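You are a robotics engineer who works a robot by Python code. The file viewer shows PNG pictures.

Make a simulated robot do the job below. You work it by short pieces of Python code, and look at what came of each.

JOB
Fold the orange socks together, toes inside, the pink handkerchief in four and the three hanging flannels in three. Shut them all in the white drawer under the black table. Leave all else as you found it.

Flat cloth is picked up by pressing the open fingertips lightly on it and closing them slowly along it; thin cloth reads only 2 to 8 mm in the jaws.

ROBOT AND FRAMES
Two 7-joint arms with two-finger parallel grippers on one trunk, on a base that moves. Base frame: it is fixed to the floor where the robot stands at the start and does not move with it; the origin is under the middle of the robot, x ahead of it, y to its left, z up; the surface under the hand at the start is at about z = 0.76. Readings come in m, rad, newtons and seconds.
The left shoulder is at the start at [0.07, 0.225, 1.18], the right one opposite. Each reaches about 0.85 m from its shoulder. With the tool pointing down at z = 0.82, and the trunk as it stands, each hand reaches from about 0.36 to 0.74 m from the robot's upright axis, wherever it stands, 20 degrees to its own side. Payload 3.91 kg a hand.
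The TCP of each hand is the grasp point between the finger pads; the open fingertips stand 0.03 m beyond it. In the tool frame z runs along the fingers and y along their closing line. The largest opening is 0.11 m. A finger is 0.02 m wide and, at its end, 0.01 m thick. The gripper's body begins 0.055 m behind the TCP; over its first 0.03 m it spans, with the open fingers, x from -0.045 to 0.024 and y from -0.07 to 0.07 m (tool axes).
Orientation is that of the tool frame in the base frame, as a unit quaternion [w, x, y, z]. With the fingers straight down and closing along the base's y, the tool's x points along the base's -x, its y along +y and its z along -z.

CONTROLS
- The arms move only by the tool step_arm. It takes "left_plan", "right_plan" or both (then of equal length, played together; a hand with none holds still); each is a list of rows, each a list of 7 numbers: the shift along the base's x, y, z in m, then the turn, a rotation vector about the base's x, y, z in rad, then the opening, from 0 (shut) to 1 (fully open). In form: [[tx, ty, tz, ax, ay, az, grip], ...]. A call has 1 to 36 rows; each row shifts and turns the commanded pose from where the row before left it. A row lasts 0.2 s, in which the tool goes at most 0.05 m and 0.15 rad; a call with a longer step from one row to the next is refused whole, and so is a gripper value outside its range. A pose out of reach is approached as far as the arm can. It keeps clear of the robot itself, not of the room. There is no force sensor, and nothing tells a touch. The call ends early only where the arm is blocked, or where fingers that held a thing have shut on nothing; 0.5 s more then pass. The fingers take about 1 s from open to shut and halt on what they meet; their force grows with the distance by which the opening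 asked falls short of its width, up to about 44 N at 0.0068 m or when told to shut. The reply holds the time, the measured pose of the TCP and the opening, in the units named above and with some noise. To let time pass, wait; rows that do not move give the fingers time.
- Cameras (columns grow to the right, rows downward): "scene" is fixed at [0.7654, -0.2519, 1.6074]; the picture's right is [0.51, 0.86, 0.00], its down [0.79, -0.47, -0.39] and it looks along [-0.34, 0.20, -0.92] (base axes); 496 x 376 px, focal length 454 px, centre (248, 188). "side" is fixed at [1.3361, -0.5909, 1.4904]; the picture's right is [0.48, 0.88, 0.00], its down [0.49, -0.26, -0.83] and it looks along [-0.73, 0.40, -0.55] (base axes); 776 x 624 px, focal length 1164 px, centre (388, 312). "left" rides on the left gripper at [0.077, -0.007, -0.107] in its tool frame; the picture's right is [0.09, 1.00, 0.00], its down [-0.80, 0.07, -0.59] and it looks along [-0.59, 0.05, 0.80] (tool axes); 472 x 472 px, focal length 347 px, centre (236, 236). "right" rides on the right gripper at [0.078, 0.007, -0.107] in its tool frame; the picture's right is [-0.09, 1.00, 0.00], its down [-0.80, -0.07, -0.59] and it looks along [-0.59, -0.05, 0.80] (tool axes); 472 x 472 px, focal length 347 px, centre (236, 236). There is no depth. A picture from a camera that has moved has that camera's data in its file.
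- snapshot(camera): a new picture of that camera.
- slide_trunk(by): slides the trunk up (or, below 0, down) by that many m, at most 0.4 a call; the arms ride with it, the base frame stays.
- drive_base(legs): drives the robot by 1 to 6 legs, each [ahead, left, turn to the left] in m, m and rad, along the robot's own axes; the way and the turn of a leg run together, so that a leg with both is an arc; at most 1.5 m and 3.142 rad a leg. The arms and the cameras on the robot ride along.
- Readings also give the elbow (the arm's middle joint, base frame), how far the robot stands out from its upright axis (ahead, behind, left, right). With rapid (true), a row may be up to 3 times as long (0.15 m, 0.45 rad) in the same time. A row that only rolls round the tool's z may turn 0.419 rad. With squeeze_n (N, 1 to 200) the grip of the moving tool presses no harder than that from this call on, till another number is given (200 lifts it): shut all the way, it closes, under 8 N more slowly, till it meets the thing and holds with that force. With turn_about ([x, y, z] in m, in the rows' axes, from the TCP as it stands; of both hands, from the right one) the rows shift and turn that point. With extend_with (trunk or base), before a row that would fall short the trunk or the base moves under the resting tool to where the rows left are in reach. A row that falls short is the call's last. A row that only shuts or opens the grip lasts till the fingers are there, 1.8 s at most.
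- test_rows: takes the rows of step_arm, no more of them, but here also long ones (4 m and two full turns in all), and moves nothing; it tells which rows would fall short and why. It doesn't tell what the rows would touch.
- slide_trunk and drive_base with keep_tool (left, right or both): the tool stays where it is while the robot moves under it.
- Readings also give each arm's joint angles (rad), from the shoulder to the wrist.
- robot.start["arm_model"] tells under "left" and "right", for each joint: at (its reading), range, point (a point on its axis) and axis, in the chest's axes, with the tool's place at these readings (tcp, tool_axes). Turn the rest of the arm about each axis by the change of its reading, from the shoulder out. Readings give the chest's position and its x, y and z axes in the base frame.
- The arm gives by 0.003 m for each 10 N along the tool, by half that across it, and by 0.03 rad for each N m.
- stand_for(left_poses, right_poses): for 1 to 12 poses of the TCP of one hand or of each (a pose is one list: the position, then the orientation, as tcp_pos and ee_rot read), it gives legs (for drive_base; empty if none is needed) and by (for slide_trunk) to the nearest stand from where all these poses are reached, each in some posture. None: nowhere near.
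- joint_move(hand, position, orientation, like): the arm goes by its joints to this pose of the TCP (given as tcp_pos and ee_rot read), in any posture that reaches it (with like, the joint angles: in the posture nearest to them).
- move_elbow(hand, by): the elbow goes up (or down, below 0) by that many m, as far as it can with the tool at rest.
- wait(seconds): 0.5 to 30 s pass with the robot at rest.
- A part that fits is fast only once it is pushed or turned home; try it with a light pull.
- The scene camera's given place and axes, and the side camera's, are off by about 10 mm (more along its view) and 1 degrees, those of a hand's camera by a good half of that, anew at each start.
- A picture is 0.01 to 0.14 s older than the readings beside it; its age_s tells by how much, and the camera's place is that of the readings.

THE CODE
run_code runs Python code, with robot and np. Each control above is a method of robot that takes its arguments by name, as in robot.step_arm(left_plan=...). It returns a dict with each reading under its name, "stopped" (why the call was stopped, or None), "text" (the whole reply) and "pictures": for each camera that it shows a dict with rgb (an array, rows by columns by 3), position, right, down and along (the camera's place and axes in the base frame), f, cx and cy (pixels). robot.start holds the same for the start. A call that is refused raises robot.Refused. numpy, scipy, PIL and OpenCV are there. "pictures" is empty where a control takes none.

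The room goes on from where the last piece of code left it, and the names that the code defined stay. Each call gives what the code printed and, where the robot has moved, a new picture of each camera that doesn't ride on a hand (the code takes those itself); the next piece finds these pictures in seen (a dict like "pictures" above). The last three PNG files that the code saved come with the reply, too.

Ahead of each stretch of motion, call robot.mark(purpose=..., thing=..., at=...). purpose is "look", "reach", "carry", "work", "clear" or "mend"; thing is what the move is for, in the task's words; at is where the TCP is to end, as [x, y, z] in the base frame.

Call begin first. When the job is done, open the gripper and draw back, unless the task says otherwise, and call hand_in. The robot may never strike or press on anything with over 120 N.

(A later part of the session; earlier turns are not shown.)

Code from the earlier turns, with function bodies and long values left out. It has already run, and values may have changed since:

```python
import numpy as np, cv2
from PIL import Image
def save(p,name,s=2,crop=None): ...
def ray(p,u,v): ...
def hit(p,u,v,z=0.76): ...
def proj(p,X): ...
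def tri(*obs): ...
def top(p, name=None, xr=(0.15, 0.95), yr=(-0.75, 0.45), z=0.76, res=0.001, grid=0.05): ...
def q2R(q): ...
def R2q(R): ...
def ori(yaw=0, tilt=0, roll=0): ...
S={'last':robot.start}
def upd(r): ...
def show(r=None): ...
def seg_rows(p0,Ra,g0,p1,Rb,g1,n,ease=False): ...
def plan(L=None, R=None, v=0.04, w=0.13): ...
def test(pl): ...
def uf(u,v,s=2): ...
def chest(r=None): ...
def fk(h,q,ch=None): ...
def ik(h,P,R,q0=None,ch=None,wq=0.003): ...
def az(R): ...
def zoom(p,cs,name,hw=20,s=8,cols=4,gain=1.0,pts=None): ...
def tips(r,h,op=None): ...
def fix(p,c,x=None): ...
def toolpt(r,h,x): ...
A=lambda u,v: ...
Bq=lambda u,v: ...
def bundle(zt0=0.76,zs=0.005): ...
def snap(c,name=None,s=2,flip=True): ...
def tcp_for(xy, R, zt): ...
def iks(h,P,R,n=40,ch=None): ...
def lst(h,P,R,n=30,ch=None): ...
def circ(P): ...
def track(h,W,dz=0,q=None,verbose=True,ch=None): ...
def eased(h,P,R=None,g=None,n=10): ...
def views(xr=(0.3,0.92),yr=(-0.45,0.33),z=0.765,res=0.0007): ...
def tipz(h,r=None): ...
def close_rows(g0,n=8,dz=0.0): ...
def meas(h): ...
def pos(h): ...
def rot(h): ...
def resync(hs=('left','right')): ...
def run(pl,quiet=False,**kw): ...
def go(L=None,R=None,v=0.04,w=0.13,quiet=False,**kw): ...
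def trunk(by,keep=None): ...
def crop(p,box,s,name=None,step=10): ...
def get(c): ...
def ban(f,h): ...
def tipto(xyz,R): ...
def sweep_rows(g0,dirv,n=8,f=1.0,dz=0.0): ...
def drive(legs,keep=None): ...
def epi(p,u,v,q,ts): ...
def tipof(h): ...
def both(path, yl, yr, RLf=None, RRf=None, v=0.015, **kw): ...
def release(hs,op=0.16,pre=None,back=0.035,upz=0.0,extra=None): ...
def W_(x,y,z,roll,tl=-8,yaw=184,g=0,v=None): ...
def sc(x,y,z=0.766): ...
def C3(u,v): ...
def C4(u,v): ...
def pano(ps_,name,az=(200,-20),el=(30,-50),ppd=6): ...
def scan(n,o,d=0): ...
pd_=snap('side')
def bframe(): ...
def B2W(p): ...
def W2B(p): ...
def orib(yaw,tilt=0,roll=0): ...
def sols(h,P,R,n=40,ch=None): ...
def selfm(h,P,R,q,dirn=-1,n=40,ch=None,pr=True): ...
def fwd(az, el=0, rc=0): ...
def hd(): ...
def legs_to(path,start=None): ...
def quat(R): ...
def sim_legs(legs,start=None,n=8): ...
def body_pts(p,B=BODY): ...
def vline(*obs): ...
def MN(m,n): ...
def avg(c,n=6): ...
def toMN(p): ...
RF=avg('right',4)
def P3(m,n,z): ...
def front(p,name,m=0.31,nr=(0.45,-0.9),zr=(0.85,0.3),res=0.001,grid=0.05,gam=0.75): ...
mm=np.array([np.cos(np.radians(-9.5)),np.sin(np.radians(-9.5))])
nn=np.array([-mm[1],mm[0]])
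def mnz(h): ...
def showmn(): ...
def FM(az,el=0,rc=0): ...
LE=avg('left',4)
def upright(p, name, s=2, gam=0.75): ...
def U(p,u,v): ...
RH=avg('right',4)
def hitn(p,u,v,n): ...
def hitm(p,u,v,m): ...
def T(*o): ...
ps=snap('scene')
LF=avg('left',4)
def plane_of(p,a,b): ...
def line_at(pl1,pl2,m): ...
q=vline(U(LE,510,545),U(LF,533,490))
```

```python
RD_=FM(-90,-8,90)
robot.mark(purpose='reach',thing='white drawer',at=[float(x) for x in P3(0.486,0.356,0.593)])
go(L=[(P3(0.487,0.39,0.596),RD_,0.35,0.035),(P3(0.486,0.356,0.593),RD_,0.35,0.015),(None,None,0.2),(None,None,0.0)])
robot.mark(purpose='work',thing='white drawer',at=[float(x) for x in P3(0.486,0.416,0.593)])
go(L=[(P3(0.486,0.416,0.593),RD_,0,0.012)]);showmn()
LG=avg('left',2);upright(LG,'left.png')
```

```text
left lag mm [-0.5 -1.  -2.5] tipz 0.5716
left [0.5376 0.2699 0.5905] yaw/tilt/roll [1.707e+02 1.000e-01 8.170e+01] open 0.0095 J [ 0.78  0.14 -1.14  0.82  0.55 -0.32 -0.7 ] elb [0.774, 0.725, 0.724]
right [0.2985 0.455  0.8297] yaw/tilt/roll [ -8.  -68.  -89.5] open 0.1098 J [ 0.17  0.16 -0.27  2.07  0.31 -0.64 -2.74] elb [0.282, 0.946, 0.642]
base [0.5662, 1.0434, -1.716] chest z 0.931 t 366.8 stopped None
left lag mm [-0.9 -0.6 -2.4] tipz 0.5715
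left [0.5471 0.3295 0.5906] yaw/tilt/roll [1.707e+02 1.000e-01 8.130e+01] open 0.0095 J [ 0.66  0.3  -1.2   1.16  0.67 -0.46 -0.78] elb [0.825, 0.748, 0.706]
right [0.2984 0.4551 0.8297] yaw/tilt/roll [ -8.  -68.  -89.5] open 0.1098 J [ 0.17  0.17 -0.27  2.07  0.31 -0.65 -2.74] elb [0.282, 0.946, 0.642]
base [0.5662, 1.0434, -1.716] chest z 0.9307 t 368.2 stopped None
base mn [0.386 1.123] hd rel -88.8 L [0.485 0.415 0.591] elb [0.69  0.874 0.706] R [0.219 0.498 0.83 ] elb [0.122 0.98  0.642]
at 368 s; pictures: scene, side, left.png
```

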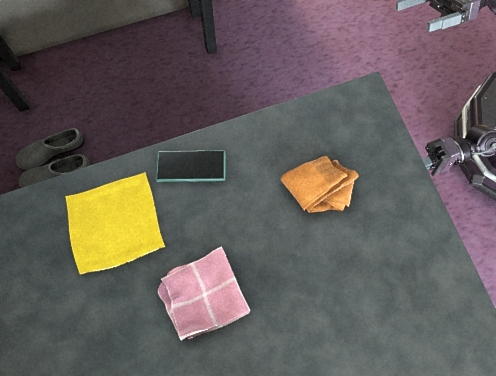

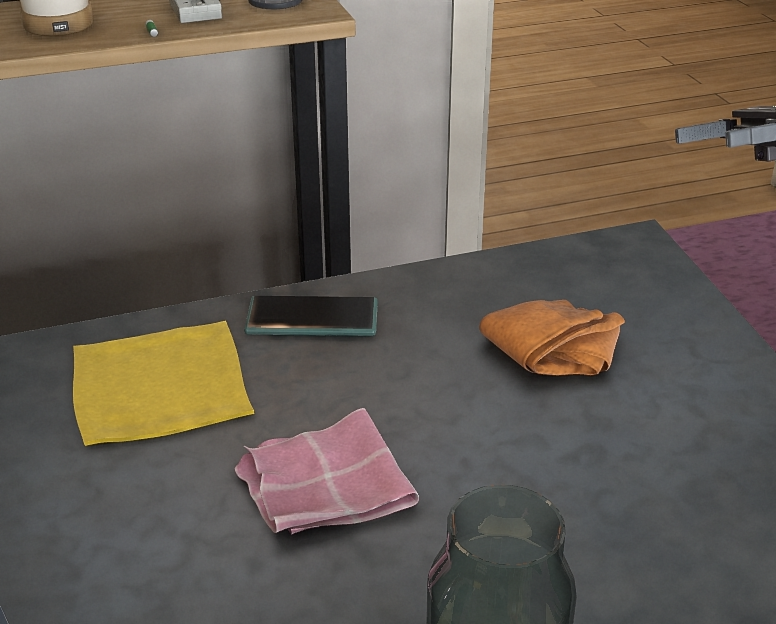

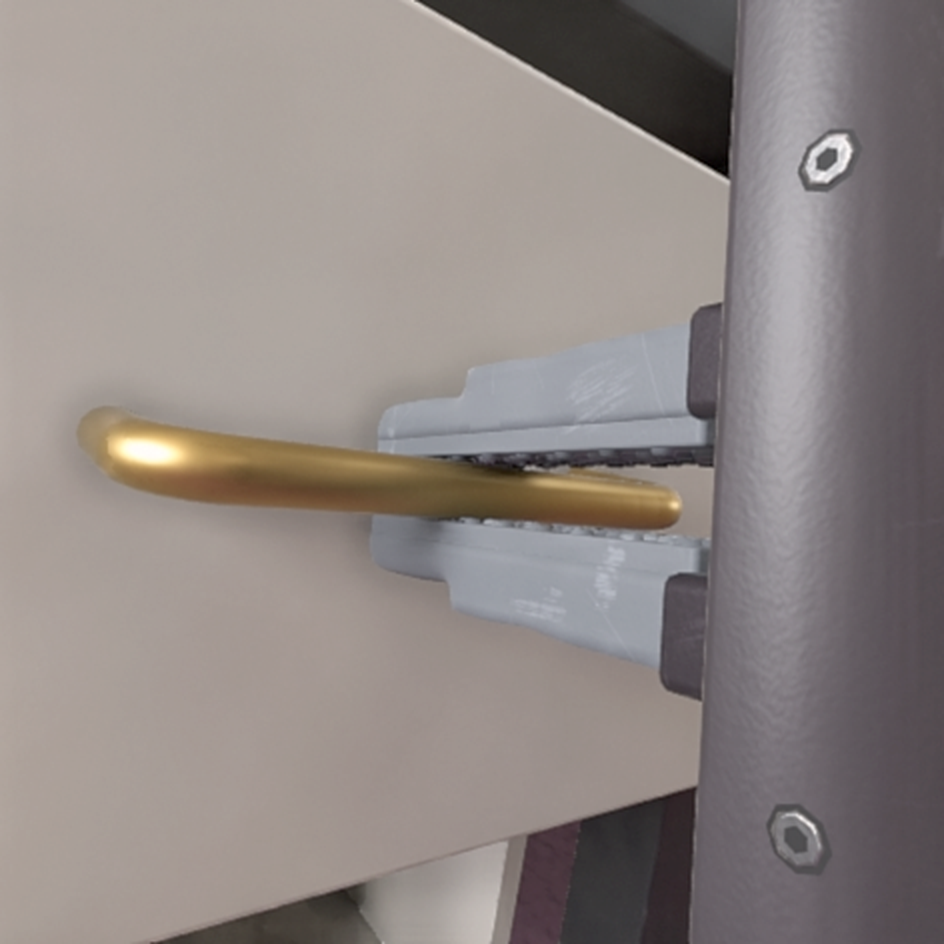

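```python
robot.mark(purpose='work',thing='white drawer',at=[float(x) for x in P3(0.486,0.596,0.593)])
go(L=[(P3(0.486,0.596,0.592),RD_,0,0.02)]);showmn()
print('lag',toMN(meas('left')[0]-pos('left')))
LG=avg('left',2);upright(LG,'left.png');ps=snap('scene');crop(ps,(330,0,496,260),4,'c.png',20)
```

```text
left lag mm [-2.   0.3 -1.3] tipz 0.5716
left [0.5757 0.5079 0.5907] yaw/tilt/roll [1.706e+02 1.000e-01 8.140e+01] open 0.0095 J [ 0.38  0.53 -1.37  1.74  1.14 -0.52 -1.14] elb [0.9, 0.819, 0.684]
right [0.2982 0.4555 0.8298] yaw/tilt/roll [ -8.2 -68.  -89.6] open 0.1098 J [ 0.17  0.16 -0.27  2.07  0.3  -0.64 -2.74] elb [0.282, 0.946, 0.642]
base [0.5662, 1.0434, -1.716] chest z 0.9312 t 370.6 stopped None
base mn [0.386 1.123] hd rel -88.8 L [0.484 0.596 0.591] elb [0.752 0.956 0.684] R [0.219 0.498 0.83 ] elb [0.122 0.98  0.642]
lag [-0.002 -0.    -0.001]
at 371 s; pictures: scene, side, left.png, c.png
```

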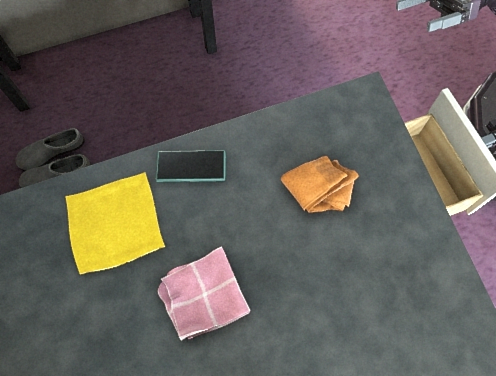

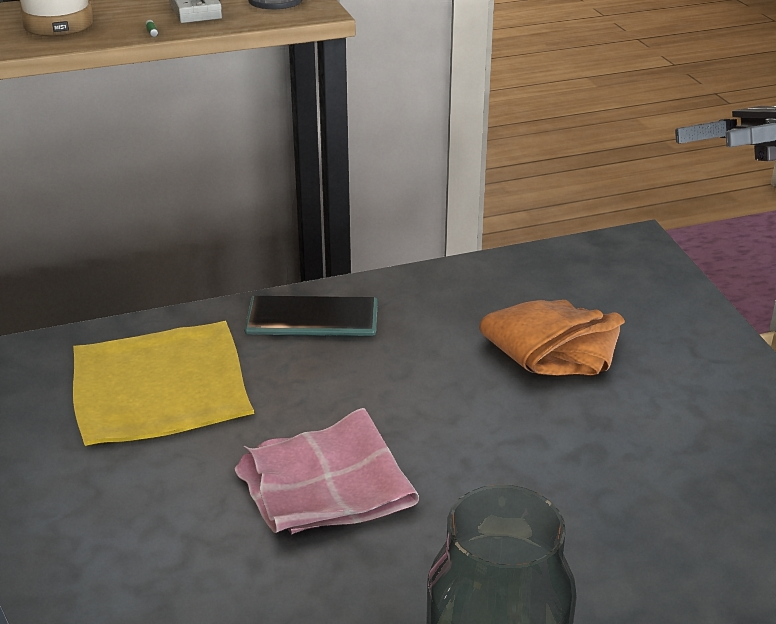

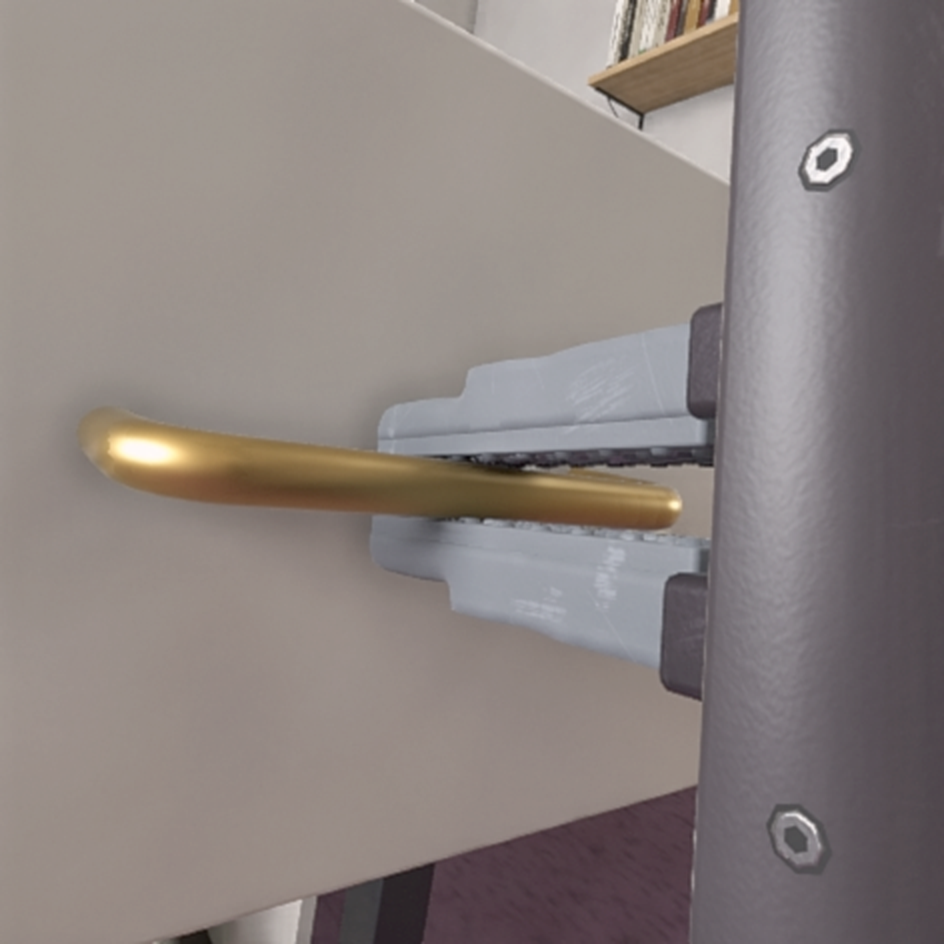

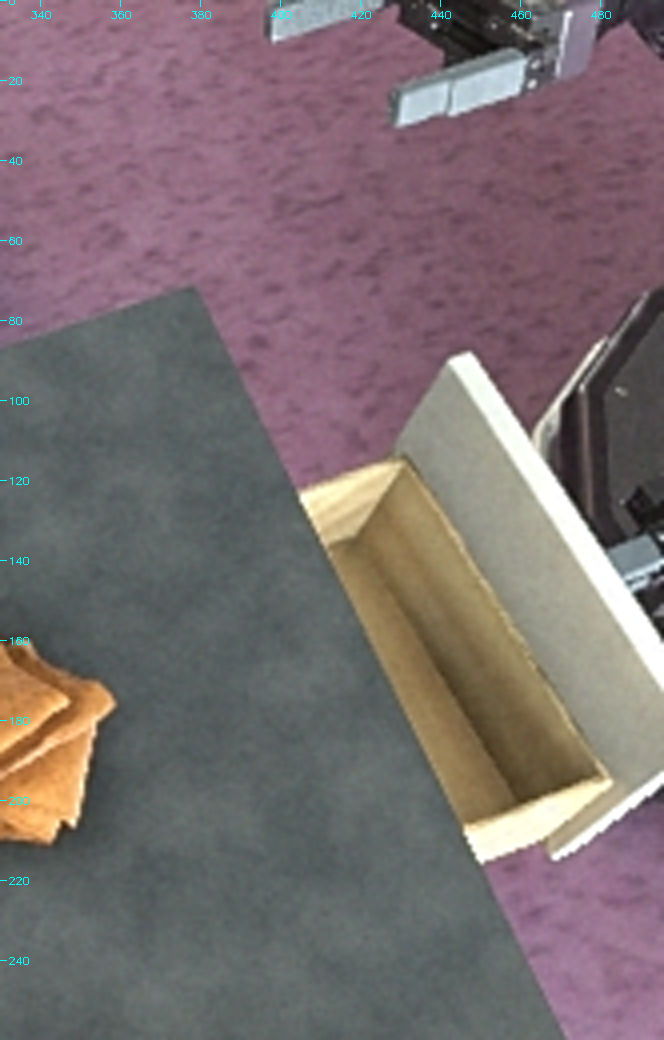

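```python
print(robot.test_rows(**plan(L=[(P3(0.483,0.70,0.592),RD_,0,0.02)]))['text'][:300])
robot.mark(purpose='work',thing='white drawer',at=[float(x) for x in P3(0.483,0.686,0.592)])
for n in (0.616,0.631,0.646,0.661,0.676,0.691):
    pl=plan(L=[(P3(0.484-0.001*(n-0.596)/0.1,n,0.592),RD_,0,0.0101)])
    if 'every row' not in robot.test_rows(**pl)['text']: print('short at',n);break
    r=run(pl,quiet=True);lag=toMN(meas('left')[0]-pos('left'));print(n,lag,r['left_opening'])
    if lag[1]<-0.0025 or r['stopped']: break
showmn();LG=avg('left',2);upright(LG,'left.png');ps=snap('scene');crop(ps,(330,0,496,260),4,'c.png',20)
```

```text
every row is in reach
0.616 [ 0.    -0.    -0.001] 0.0095
0.631 [ 0.    -0.001 -0.001] 0.0095
0.646 [ 0.    -0.001 -0.001] 0.0095
0.661 [ 0.    -0.001 -0.001] 0.0095
0.676 [ 0.    -0.001 -0.001] 0.0095
0.691 [ 0.    -0.001 -0.001] 0.0095
base mn [0.386 1.123] hd rel -88.8 L [0.483 0.69  0.591] elb [0.755 1.041 0.666] R [0.219 0.498 0.83 ] elb [0.122 0.979 0.642]
at 375 s; pictures: scene, side, left.png, c.png
```

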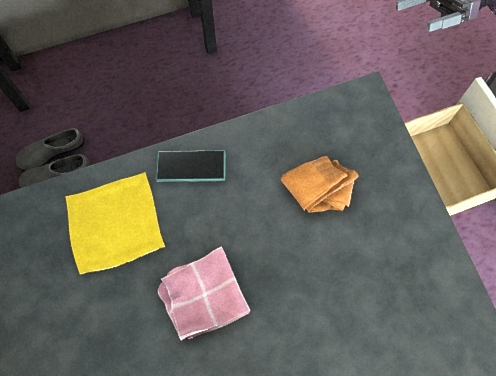

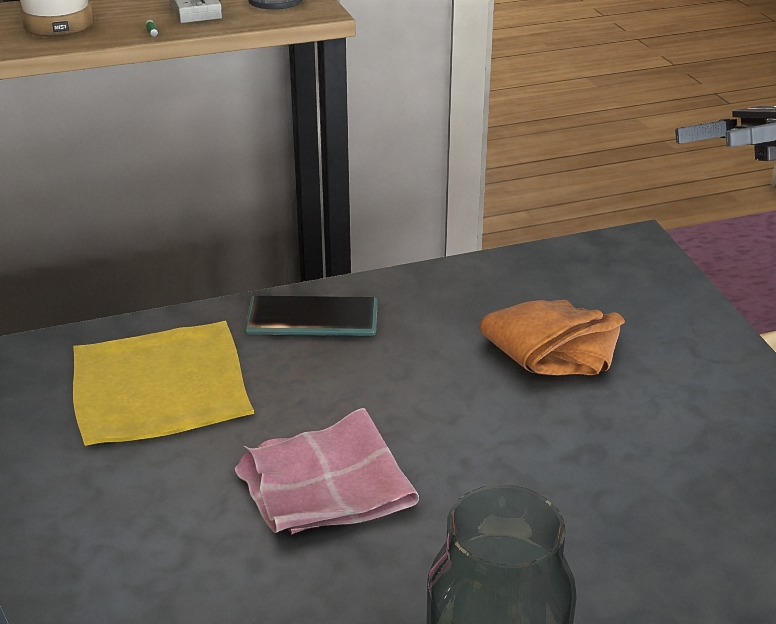

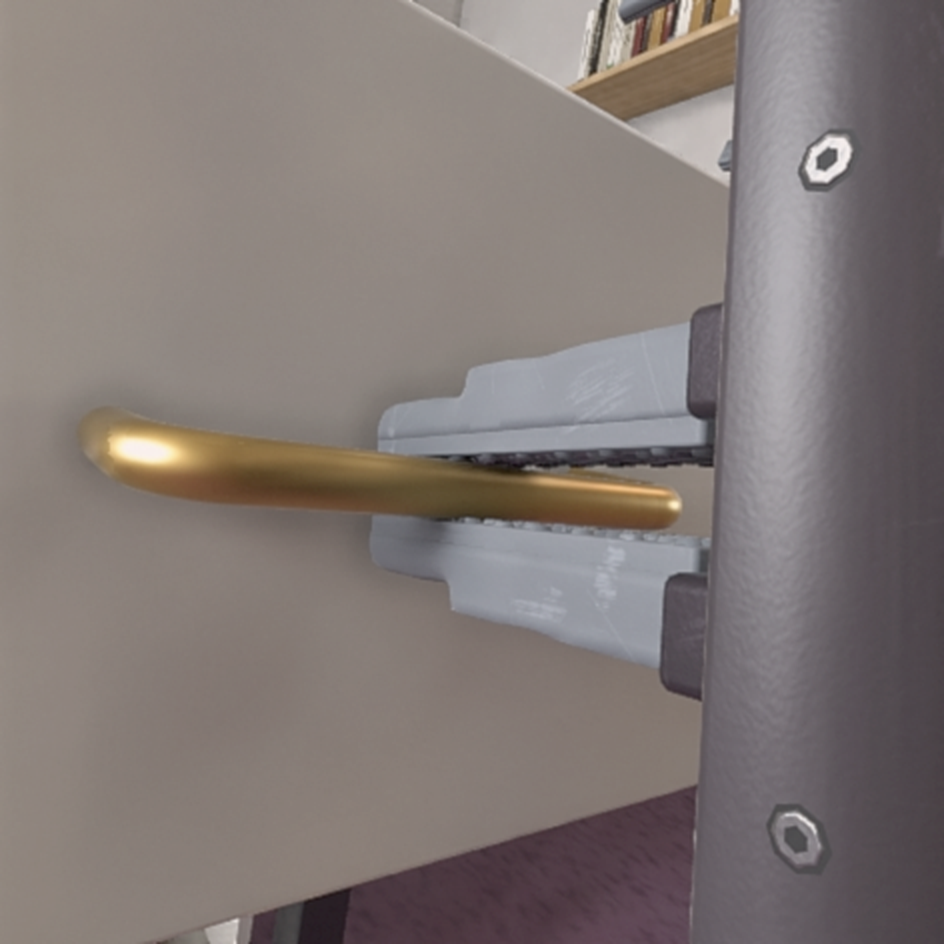

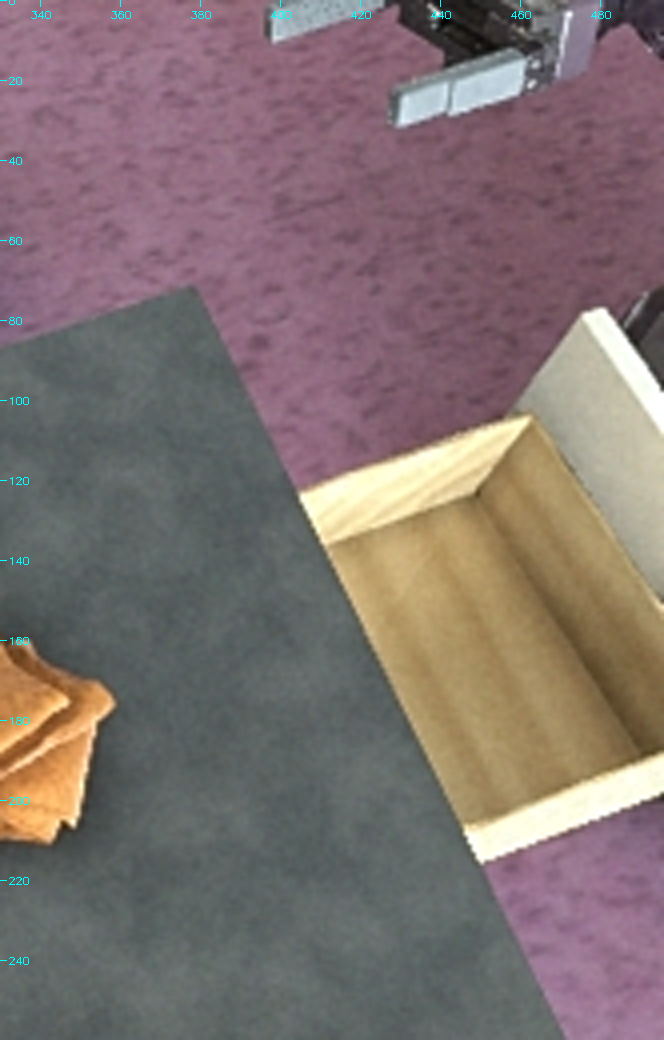

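```python
for n in (0.72,0.74,0.76,0.78,0.80):
    print(n,robot.test_rows(**plan(L=[(P3(0.483,n,0.592),RD_,0,0.02)]))['text'][:200])
def C5(u,v): return (330+u/4,v/4)
for z in (0.57,0.58,0.59,0.6):
    print(z,[toMN(hit(ps,*C5(*uv),z)).tolist() for uv in [(530,416),(300,494),(466,826),(660,752)]])
for z in (0.50,0.51,0.52):
    print(z,[toMN(hit(ps,*C5(*uv),z)).tolist() for uv in [(480,492),(328,546),(636,752)]])
print(toMN(hit(ps,*C5(582,313),0.683)),toMN(hit(ps,*C5(606,309),0.683)))
```

```text
0.72 every row is in reach
0.74 every row is in reach
0.76 every row is in reach
0.78 every row is in reach
0.8 every row is in reach
0.57 [[0.35, 0.648, 0.57], [0.35, 0.473, 0.57], [0.597, 0.457, 0.57], [0.595, 0.596, 0.57]]
0.58 [[0.354, 0.641, 0.58], [0.355, 0.467, 0.58], [0.598, 0.451, 0.58], [0.597, 0.589, 0.58]]
0.59 [[0.359, 0.633, 0.59], [0.359, 0.462, 0.59], [0.6, 0.446, 0.59], [0.599, 0.582, 0.59]]
0.6 [[0.363, 0.626, 0.6], [0.363, 0.456, 0.6], [0.602, 0.44, 0.6], [0.601, 0.575, 0.6]]
0.5 [[0.364, 0.634, 0.5], [0.365, 0.512, 0.5], [0.576, 0.629, 0.5]]
0.51 [[0.367, 0.627, 0.51], [0.369, 0.506, 0.51], [0.578, 0.622, 0.51]]
0.52 [[0.371, 0.62, 0.52], [0.373, 0.5, 0.52], [0.58, 0.616, 0.52]]
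[0.344 0.633 0.683] [0.346 0.649 0.683]
at 375 s; pictures: scene, side
```

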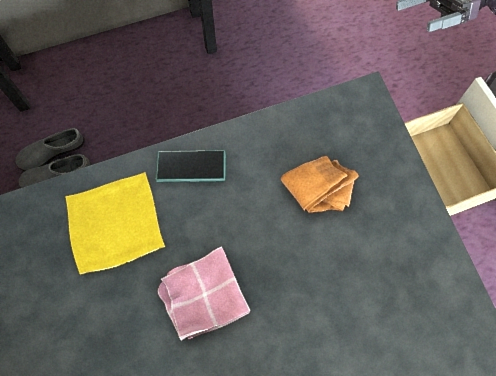

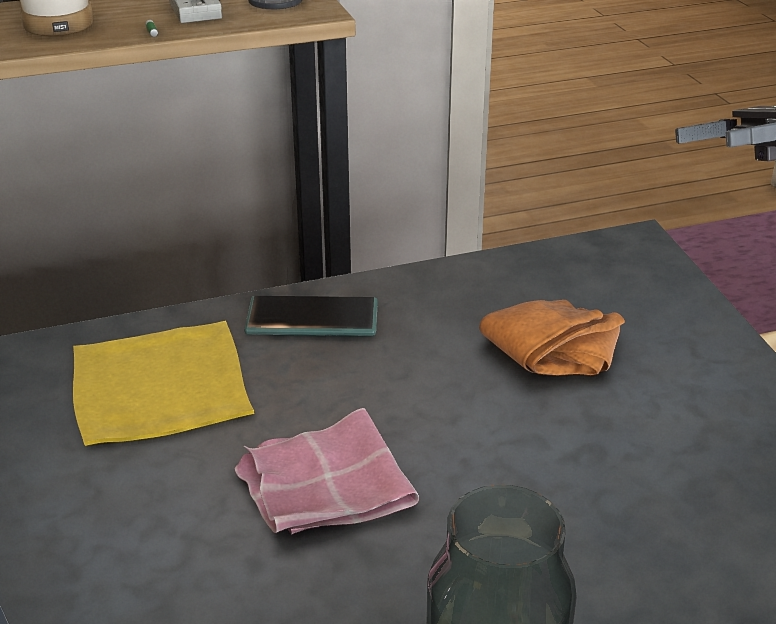

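```python
robot.mark(purpose='work',thing='white drawer',at=[float(x) for x in P3(0.483,0.736,0.592)])
for n in (0.706,0.721,0.736):
    pl=plan(L=[(P3(0.483,n,0.592),RD_,0,0.008)])
    r=run(pl,quiet=True);lag=toMN(meas('left')[0]-pos('left'));print(n,lag,r['left_opening'])
    if lag[1]<-0.0025 or lag[2]<-0.003 or r['stopped']: break
showmn();LG=avg('left',2);upright(LG,'left.png')
```

```text
left lag mm [ -1.4 -10.8  -1.3] tipz 0.5717
0.706 [ 0.    -0.011 -0.001] 0.0095
base mn [0.389 1.122] hd rel -89.0 L [0.483 0.695 0.591] elb [0.752 1.057 0.663] R [0.219 0.497 0.829] elb [0.122 0.979 0.642]
at 376 s; pictures: scene, side, left.png
```

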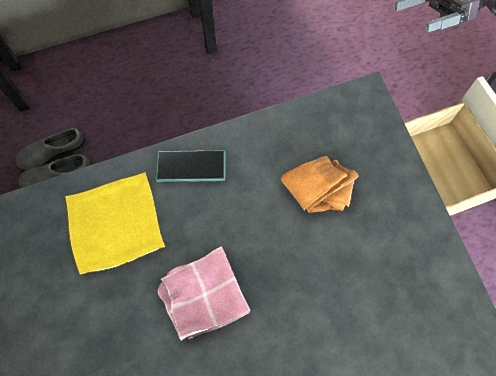

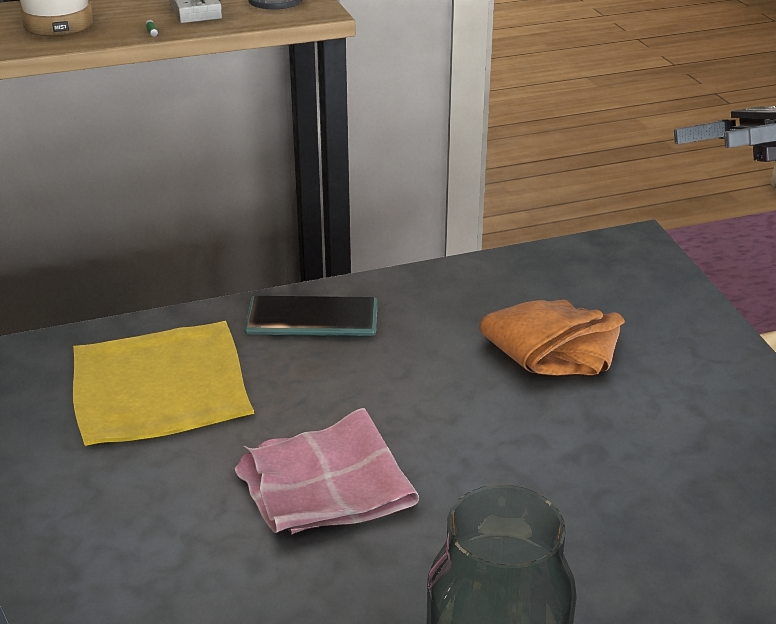

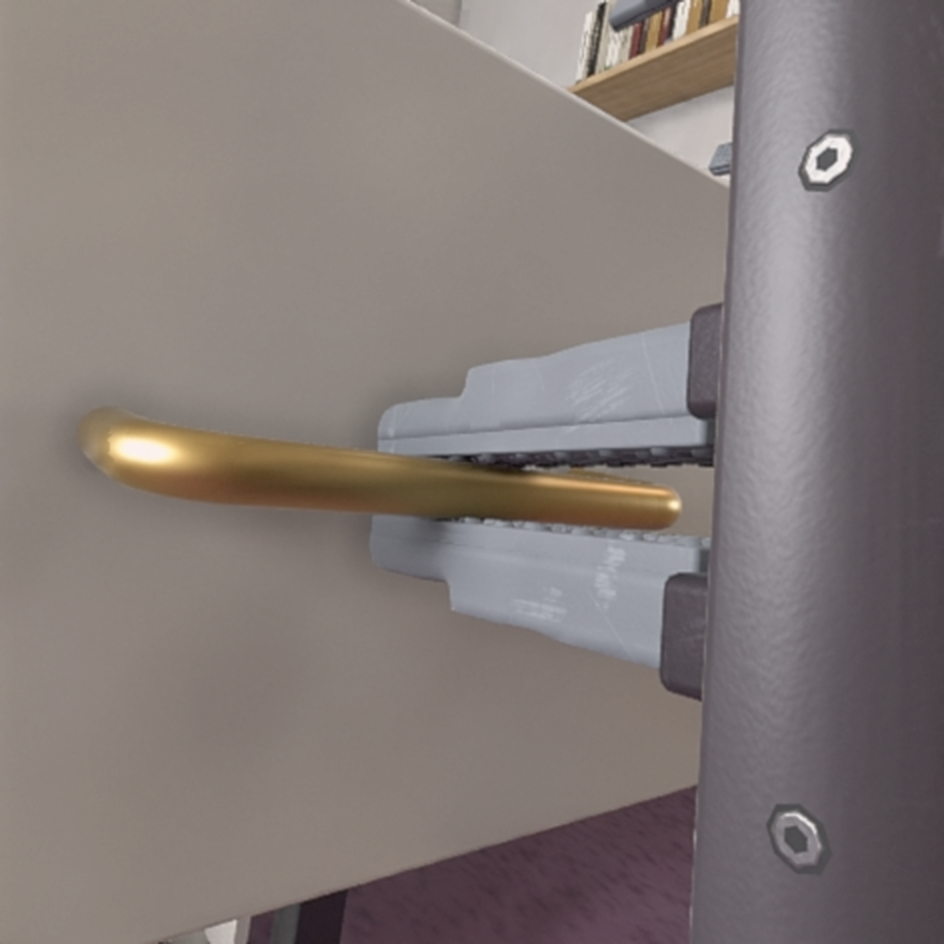

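```python
robot.mark(purpose='clear',thing='white drawer',at=[float(x) for x in P3(0.53,0.74,0.70)])
go(L=[(P3(0.483,0.694,0.592),RD_,0,0.012),(None,None,0.3),(P3(0.485,0.745,0.60),RD_,0.3,0.02),(P3(0.53,0.745,0.70),FM(-90,-30,90),0.9,0.04)])
def topm(p,name,mr=(0.25,0.8),nr=(-0.3,0.4),z=0.765,res=0.0006,grid=0.02,gam=0.85,lab=2):
    ms=np.arange(mr[1],mr[0],-res);ns=np.arange(nr[1],nr[0],-res);M_,N=np.meshgrid(ms,ns,indexing='ij')
    P=np.stack([M_*mm[0]+N*nn[0],M_*mm[1]+N*nn[1],np.full_like(N,z)],-1);uv=proj(p,P).astype(np.float32)
    uv[((P-np.array(p['position']))@np.array(p['along']))<0.01]=-10
    im=cv2.remap(np.asarray(p['rgb']),uv[...,0]-.5,uv[...,1]-.5,cv2.INTER_CUBIC);im=(255*(im/255.)**gam).astype(np.uint8);ov=im.copy();TT=[]
    for k in range(int(np.ceil(nr[0]/grid)),int(np.floor(nr[1]/grid))+1):
        c=int(round((nr[1]-k*grid)/res));cv2.line(ov,(c,0),(c,im.shape[0]),(255,255,255),1)
        if k%lab==0: TT.append(('%.2f'%(k*grid),(c-14,12)))
    for k in range(int(np.ceil(mr[0]/grid)),int(np.floor(mr[1]/grid))+1):
        c=int(round((mr[1]-k*grid)/res));cv2.line(ov,(0,c),(im.shape[1],c),(255,255,255),1)
        if k%lab==0: TT.append(('%.2f'%(k*grid),(2,c-2)))
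    im=cv2.addWeighted(ov,0.16,im,0.84,0)
    for s,xy in TT: cv2.putText(im,s,xy,0,0.4,(0,255,255),1)
    Image.fromarray(im).save(name)
ps=avg('scene',4);pd_=avg('side',3);topm(ps,'t1.png',z=0.775);topm(pd_,'t2.png',z=0.765);crop(pd_,(460,270,650,400),6,'c.png',20);showmn()
```

```text
NOT RUN: left hand would fall short: row 7, 8 (row 7: the arm would meet the robot's body; short by 0.021 m and 0.07 rad; the last pose is in reach with the trunk moved by 0.05 m; with extend_with the robot looks for a place from which the rows are in reach)
Traceback (most recent call last):
  File "code142", line 2, in <module>
    go(L=[(P3(0.483,0.694,0.592),RD_,0,0.012),(None,None,0.3),(P3(0.485,0.745,0.60),RD_,0.3,0.02),(P3(0.53,0.745,0.70),FM(-90,-30,90),0.9,0.04)])
    ~~^^^^^^^^^^^^^^^^^^^^^^^^^^^^^^^^^^^^^^^^^^^^^^^^^^^^^^^^^^^^^^^^^^^^^^^^^^^^^^^^^^^^^^^^^^^^^^^^^^^^^^^^^^^^^^^^^^^^^^^^^^^^^^^^^^^^^^^^^^^
  File "code29", line 24, in go
    if 'every row' not in r['text']: print('NOT RUN:',r['text']);raise RuntimeError('short')
                                                                 ^^^^^^^^^^^^^^^^^^^^^^^^^^^
RuntimeError: short
at 376 s; pictures: scene, side
```

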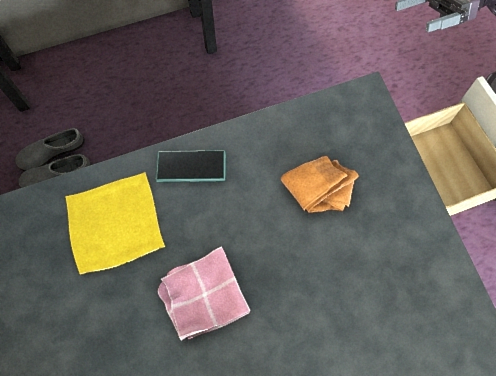

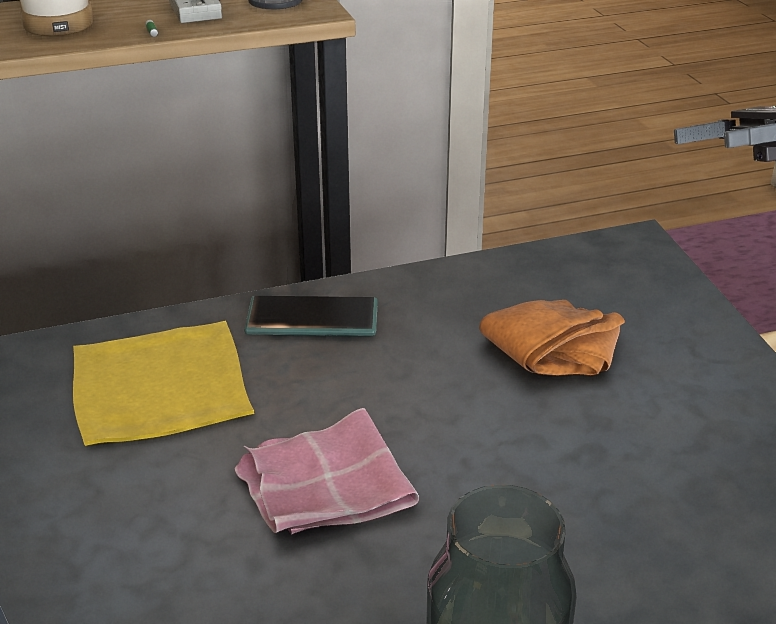

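```python
robot.mark(purpose='clear',thing='white drawer',at=[float(x) for x in P3(0.487,0.745,0.83)])
go(L=[(P3(0.483,0.694,0.592),RD_,0,0.012),(None,None,0.3),(P3(0.487,0.745,0.60),RD_,0.3,0.02)])
trunk(0.27)
def topm(p,name,mr=(0.25,0.8),nr=(-0.3,0.4),z=0.765,res=0.0006,grid=0.02,gam=0.85,lab=2):
    ms=np.arange(mr[1],mr[0],-res);ns=np.arange(nr[1],nr[0],-res);M_,N=np.meshgrid(ms,ns,indexing='ij')
    P=np.stack([M_*mm[0]+N*nn[0],M_*mm[1]+N*nn[1],np.full_like(N,z)],-1);uv=proj(p,P).astype(np.float32)
    uv[((P-np.array(p['position']))@np.array(p['along']))<0.01]=-10
    im=cv2.remap(np.asarray(p['rgb']),uv[...,0]-.5,uv[...,1]-.5,cv2.INTER_CUBIC);im=(255*(im/255.)**gam).astype(np.uint8);ov=im.copy();TT=[]
    for k in range(int(np.ceil(nr[0]/grid)),int(np.floor(nr[1]/grid))+1):
        c=int(round((nr[1]-k*grid)/res));cv2.line(ov,(c,0),(c,im.shape[0]),(255,255,255),1)
        if k%lab==0: TT.append(('%.2f'%(k*grid),(c-14,12)))
    for k in range(int(np.ceil(mr[0]/grid)),int(np.floor(mr[1]/grid))+1):
        c=int(round((mr[1]-k*grid)/res));cv2.line(ov,(0,c),(im.shape[1],c),(255,255,255),1)
        if k%lab==0: TT.append(('%.2f'%(k*grid),(2,c-2)))
    im=cv2.addWeighted(ov,0.16,im,0.84,0)
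    for s,xy in TT: cv2.putText(im,s,xy,0,0.4,(0,255,255),1)
    Image.fromarray(im).save(name)
ps=avg('scene',4);pd_=avg('side',3);topm(ps,'t1.png',z=0.775);topm(pd_,'t2.png',z=0.765);crop(pd_,(460,270,650,400),6,'c.png',20);showmn()
```

```text
left lag mm [ 0.3 -0.7 -1.3] tipz 0.5684
left [0.6036 0.6537 0.5987] yaw/tilt/roll [170.5   0.3  82. ] open 0.0327 J [-0.18  0.55 -1.2   2.07  1.23 -0.13 -1.48] elb [0.927, 0.962, 0.669]
right [0.2989 0.4554 0.8299] yaw/tilt/roll [ -8.2 -68.  -89.6] open 0.1098 J [ 0.17  0.16 -0.27  2.06  0.3  -0.64 -2.74] elb [0.282, 0.945, 0.642]
base [0.5687, 1.0429, -1.718] chest z 0.9308 t 378.4 stopped None
left [0.6035 0.6532 0.8681] yaw/tilt/roll [170.5   0.3  81.9] open 0.0327 J [-0.18  0.55 -1.2   2.07  1.23 -0.13 -1.48] elb [0.927, 0.963, 0.939]
right [0.2992 0.4548 1.099 ] yaw/tilt/roll [ -8.  -68.  -89.5] open 0.1098 J [ 0.17  0.17 -0.27  2.06  0.31 -0.64 -2.74] elb [0.282, 0.945, 0.912]
base [0.5699, 1.0419, -1.716] chest z 1.2006 t 382.3 stopped None
base mn [0.39  1.122] hd rel -88.8 L [0.487 0.744 0.868] elb [0.755 1.103 0.939] R [0.22  0.498 1.099] elb [0.122 0.979 0.912]
at 382 s; pictures: scene, side, t1.png, t2.png, c.png
```

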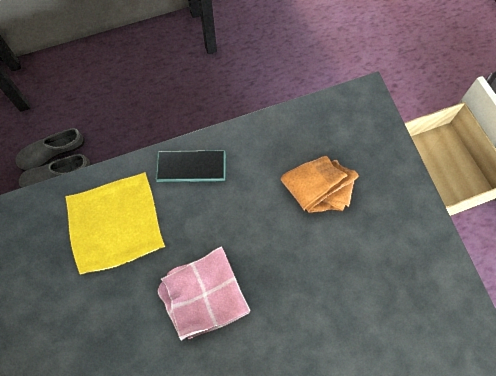

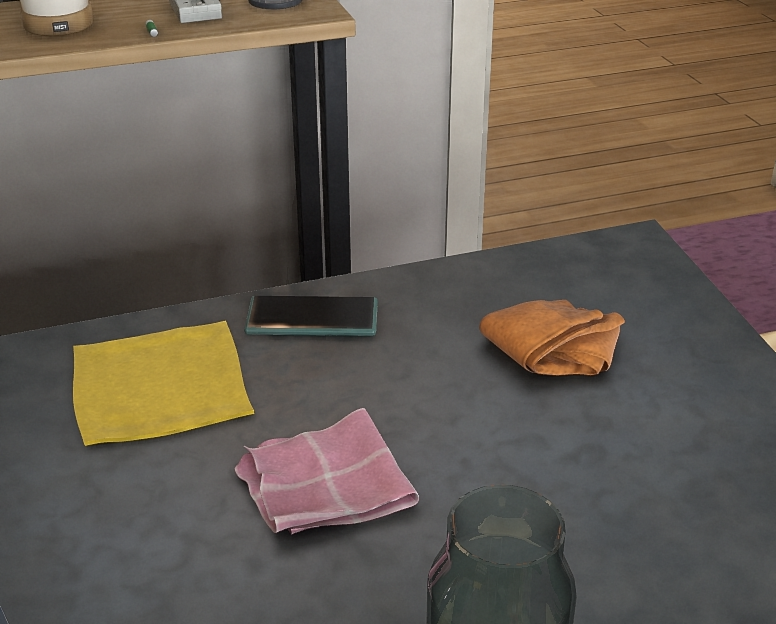

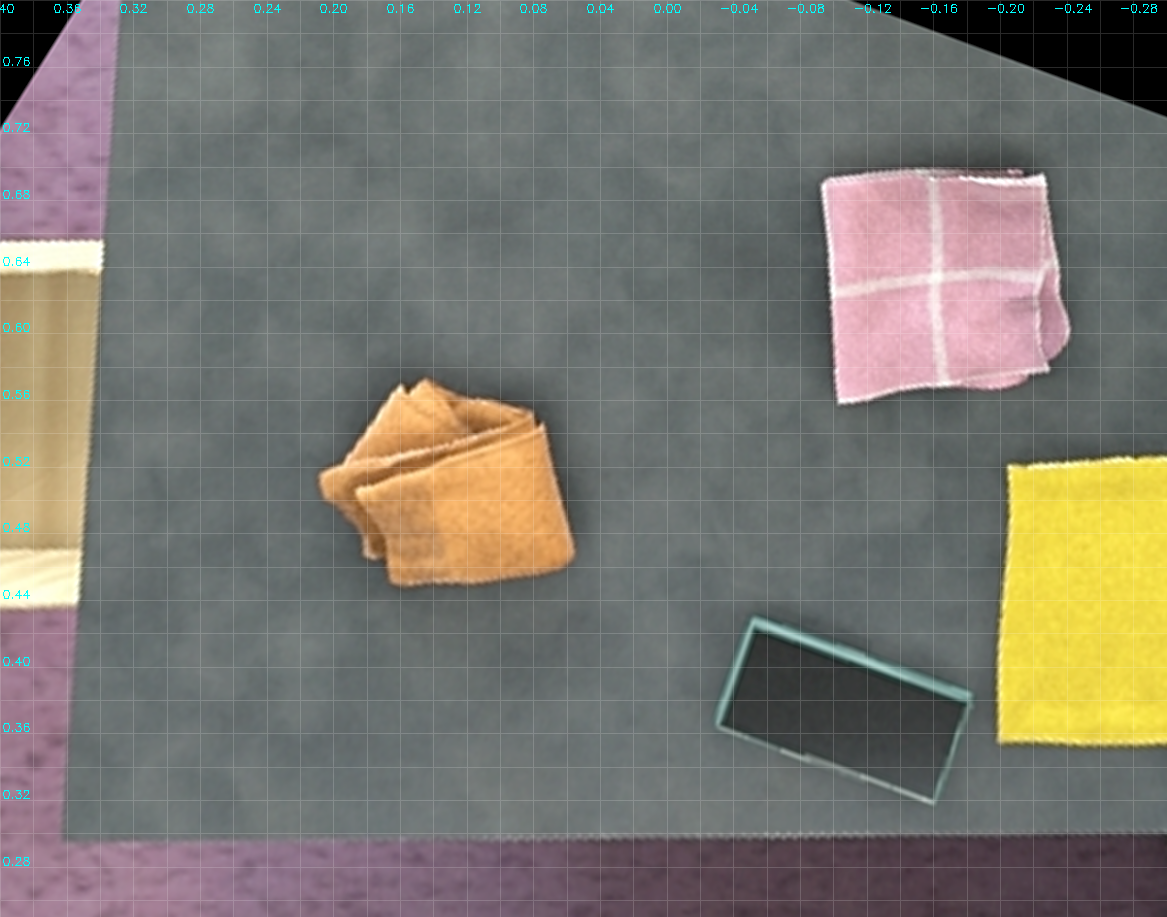

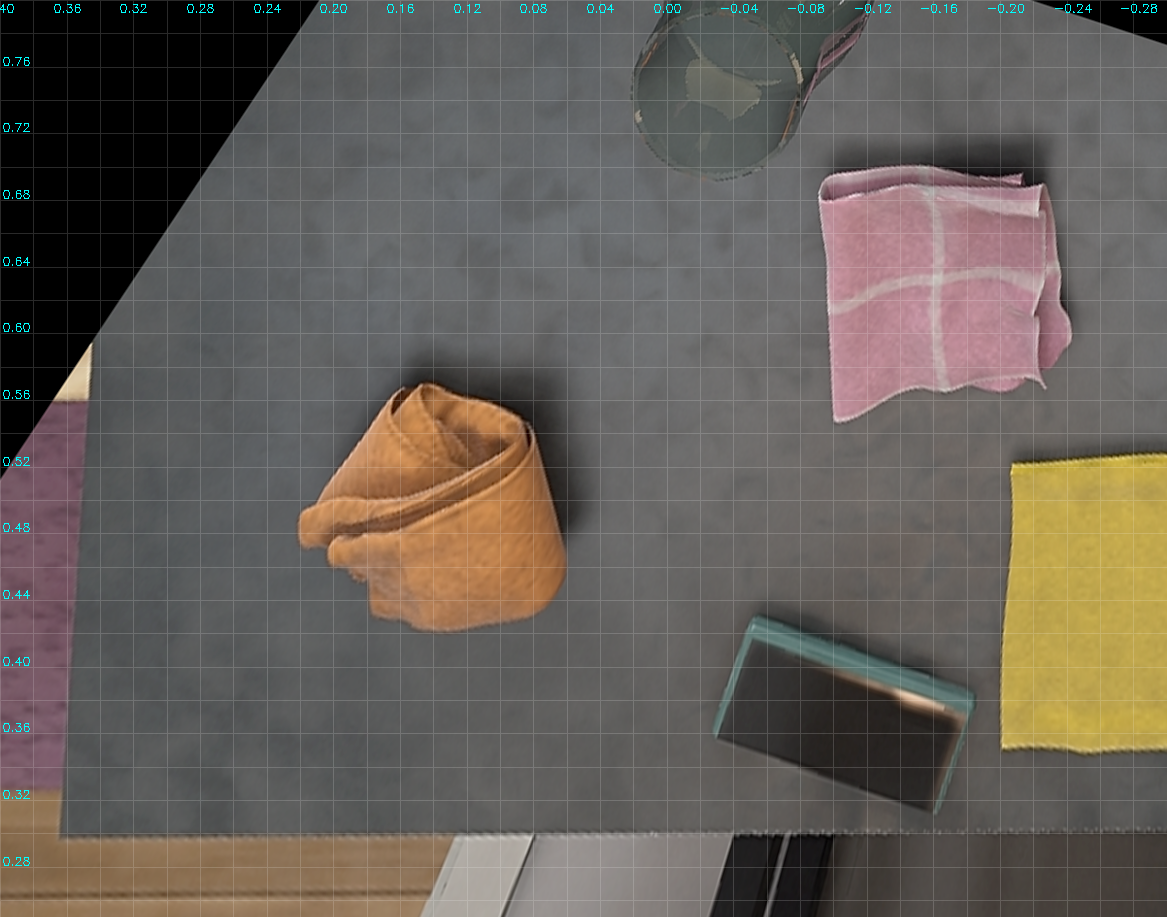

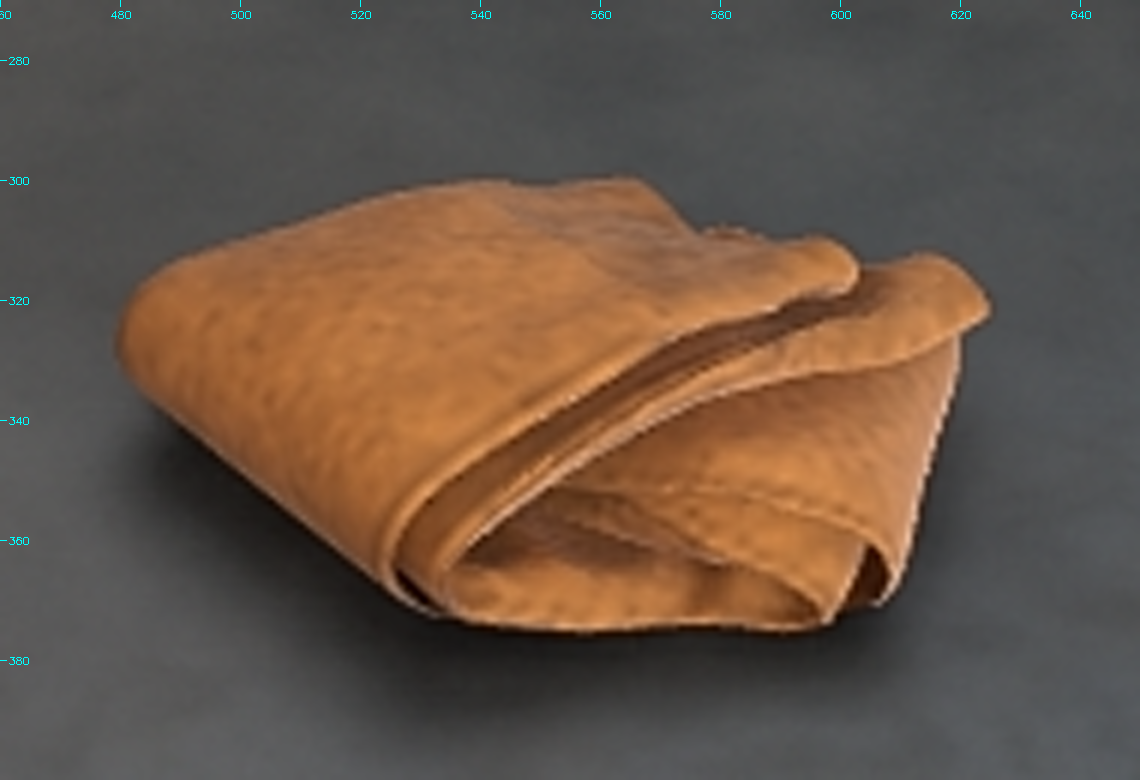

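```python
def tst(L=None,R=None,v=0.05,w=0.148):
    pl=plan(L,R,v,w);n=len(next(iter(pl.values())));t=robot.test_rows(**{k:x[:36] for k,x in pl.items()})['text'];print(n,t[:260]);return 'every row' in t
for P in ([0.52,0.15,0.95],[0.56,0.15,0.98]):
    tst(L=[(B2W([0.5,0.14,0.90]),orib(-90,0,60),1.0),(B2W(P),orib(-90,0,15),1.0)])
    q=track('left',[(B2W([0.5,0.14,0.90]),orib(-90,0,60)),(B2W(P),orib(-90,0,15))])
for P in ([0.6,-0.2,0.98],):
    tst(R=[(B2W([0.62,-0.2,1.05]),fwd(hd(),-25,-100),0.4),(B2W(P),orib(5,20),0.4)])
    q=track('right',[(B2W([0.62,-0.2,1.05]),fwd(hd(),-25,-100)),(B2W([0.61,-0.2,1.0]),fwd(hd(),-50,-140)),(B2W(P),orib(5,20))]);selfm('right',B2W(P),orib(5,20),q,+1)
selfm('right',*meas('right'),S['last']['right_joint angles'],+1);selfm('left',*meas('left'),S['last']['left_joint angles'],+1);
```

```text
9 every row is in reach
[0.636 0.527 0.9  ] [ 0.    0.55 -0.74  2.14  0.71 -0.93 -1.36] err 0.0 m 0.38
[0.643 0.506 0.95 ] [ 0.34  0.   -0.22  1.91  0.04 -1.99 -1.4 ] err 0.0005 m 0.02
9 every row is in reach
[0.636 0.527 0.9  ] [ 0.    0.55 -0.74  2.14  0.71 -0.93 -1.36] err 0.0 m 0.38
[0.637 0.466 0.98 ] [ 0.49 -0.04 -0.17  1.77  0.   -1.99 -1.4 ] err 0.006 m 0.02
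21 every row is in reach
[0.282 0.457 1.05 ] [ 0.25 -0.15 -0.07  2.01  0.35 -1.11 -1.78] err 0.0 m 0.25
[0.284 0.467 1.   ] [ 0.45  0.07 -0.25  1.83  0.72 -1.58 -1.16] err 0.0 m 0.43
[0.285 0.477 0.98 ] [ 0.54  0.   -0.08  1.68  0.16 -1.88 -0.15] err 0.0002 m 0.13
    [ 0.55  0.02 -0.12  1.68  0.26 -1.88 -0.21] [ 0.24 -0.23  0.96]
    [ 0.61  0.13 -0.3   1.63  0.72 -1.92 -0.51] [ 0.25 -0.26  0.97]
    [ 0.67  0.2  -0.42  1.59  1.   -1.98 -0.68] [ 0.26 -0.28  0.98]
    [ 0.2   0.24 -0.31  2.04  0.33 -0.65 -2.66] [ 0.14 -0.29  0.92]
    [ 0.36  0.6  -0.59  2.03  0.5  -0.72 -2.35] [ 0.17 -0.39  0.97]
    [ 0.64  0.85 -0.95  2.03  0.61 -0.81 -2.08] [ 0.2  -0.44  1.04]
    [ 0.98  0.97 -1.36  2.02  0.67 -0.88 -1.86] [ 0.22 -0.46  1.1 ]
    [ 1.35  1.   -1.77  2.02  0.69 -0.95 -1.65] [ 0.24 -0.47  1.16]
    [ 1.72  0.94 -2.18  2.02  0.68 -1.02 -1.42] [ 0.26 -0.46  1.22]
    [ 2.03  0.8  -2.53  2.03  0.6  -1.09 -1.09] [ 0.27 -0.43  1.28]
    [ 2.03  0.8  -2.53  2.03  0.6  -1.09 -1.09] [ 0.27 -0.43  1.28]
    [-0.11  0.56 -1.27  2.05  1.28 -0.17 -1.47] [0.04 0.37 0.94]
    [ 0.02  0.59 -1.42  2.04  1.39 -0.23 -1.43] [0.08 0.38 0.94]
at 382 s; pictures: scene, side
```

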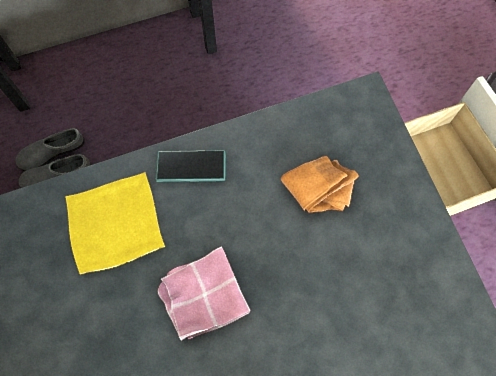

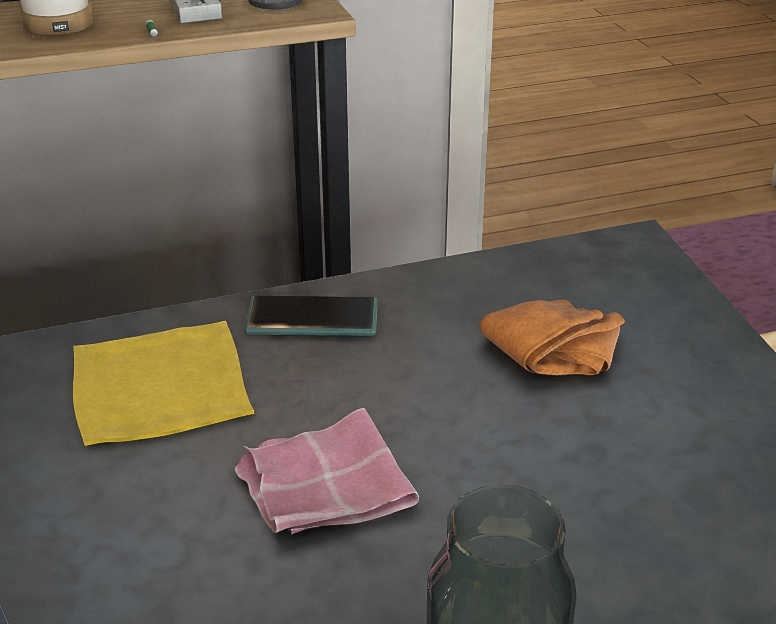

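```python
def jpath(h,PT,RT,like,n=6):
    qT,e=ik(h,PT,RT,q0=like);print(h,qT.round(2),round(e,4),'elbow B',W2B(fk(h,qT)[2][3]).round(2))
    q0=np.array(S['last'][h+'_joint angles']);P0=meas(h)[0];u=(PT-P0)/np.linalg.norm(PT-P0)
    for s in np.linspace(0,1,n+1)[1:]:
        P,Rr,pts=fk(h,q0+(qT-q0)*s);d=P-P0;t_=np.clip(d@u,0,np.linalg.norm(PT-P0))
        print('  ',round(s,2),toMN(P),'dev',np.linalg.norm(d-t_*u).round(2),'elb',toMN(pts[3]))
    return qT
PL=B2W([0.50,0.09,0.92]);RL=orib(-90,0,5);qL=jpath('left',PL,RL,[1.8,0.5,-1.9,1.5,-1.2,0.2,1.4])
PR=B2W([0.58,-0.18,0.92]);RR=orib(8,8);qR=jpath('right',PR,RR,[1.7,0.3,-1.9,1.1,-1.25,0.2,2.6])
```

```text
left [ 1.82  0.42 -1.97  1.66 -1.23  0.12  1.23] 0.0 elbow B [0.34 0.33 1.26]
   0.17 [0.348 0.712 0.928] dev 0.15 elb [0.751 1.017 0.935]
   0.33 [0.246 0.735 0.951] dev 0.25 elb [0.747 0.933 0.961]
   0.5 [0.208 0.764 0.922] dev 0.29 elb [0.742 0.862 1.013]
   0.67 [0.246 0.754 0.872] dev 0.24 elb [0.737 0.81  1.086]
   0.83 [0.35  0.695 0.856] dev 0.14 elb [0.732 0.784 1.172]
   1.0 [0.49  0.624 0.92 ] dev 0.0 elb [0.727 0.787 1.263]
right [ 1.78  0.54 -1.97  1.4  -1.2   0.13  2.31] 0.0 elbow B [ 0.33 -0.36  1.25]
   0.17 [0.401 0.513 1.16 ] dev 0.19 elb [0.111 0.909 0.942]
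   0.33 [0.533 0.567 1.142] dev 0.32 elb [0.098 0.85  0.988]
   0.5 [0.581 0.609 1.058] dev 0.37 elb [0.084 0.806 1.047]
   0.67 [0.531 0.607 0.958] dev 0.32 elb [0.069 0.781 1.113]
   0.83 [0.398 0.57  0.903] dev 0.18 elb [0.052 0.774 1.182]
   1.0 [0.222 0.538 0.92 ] dev 0.0 elb [0.033 0.785 1.248]
at 382 s; pictures: none, as the robot has not moved
```

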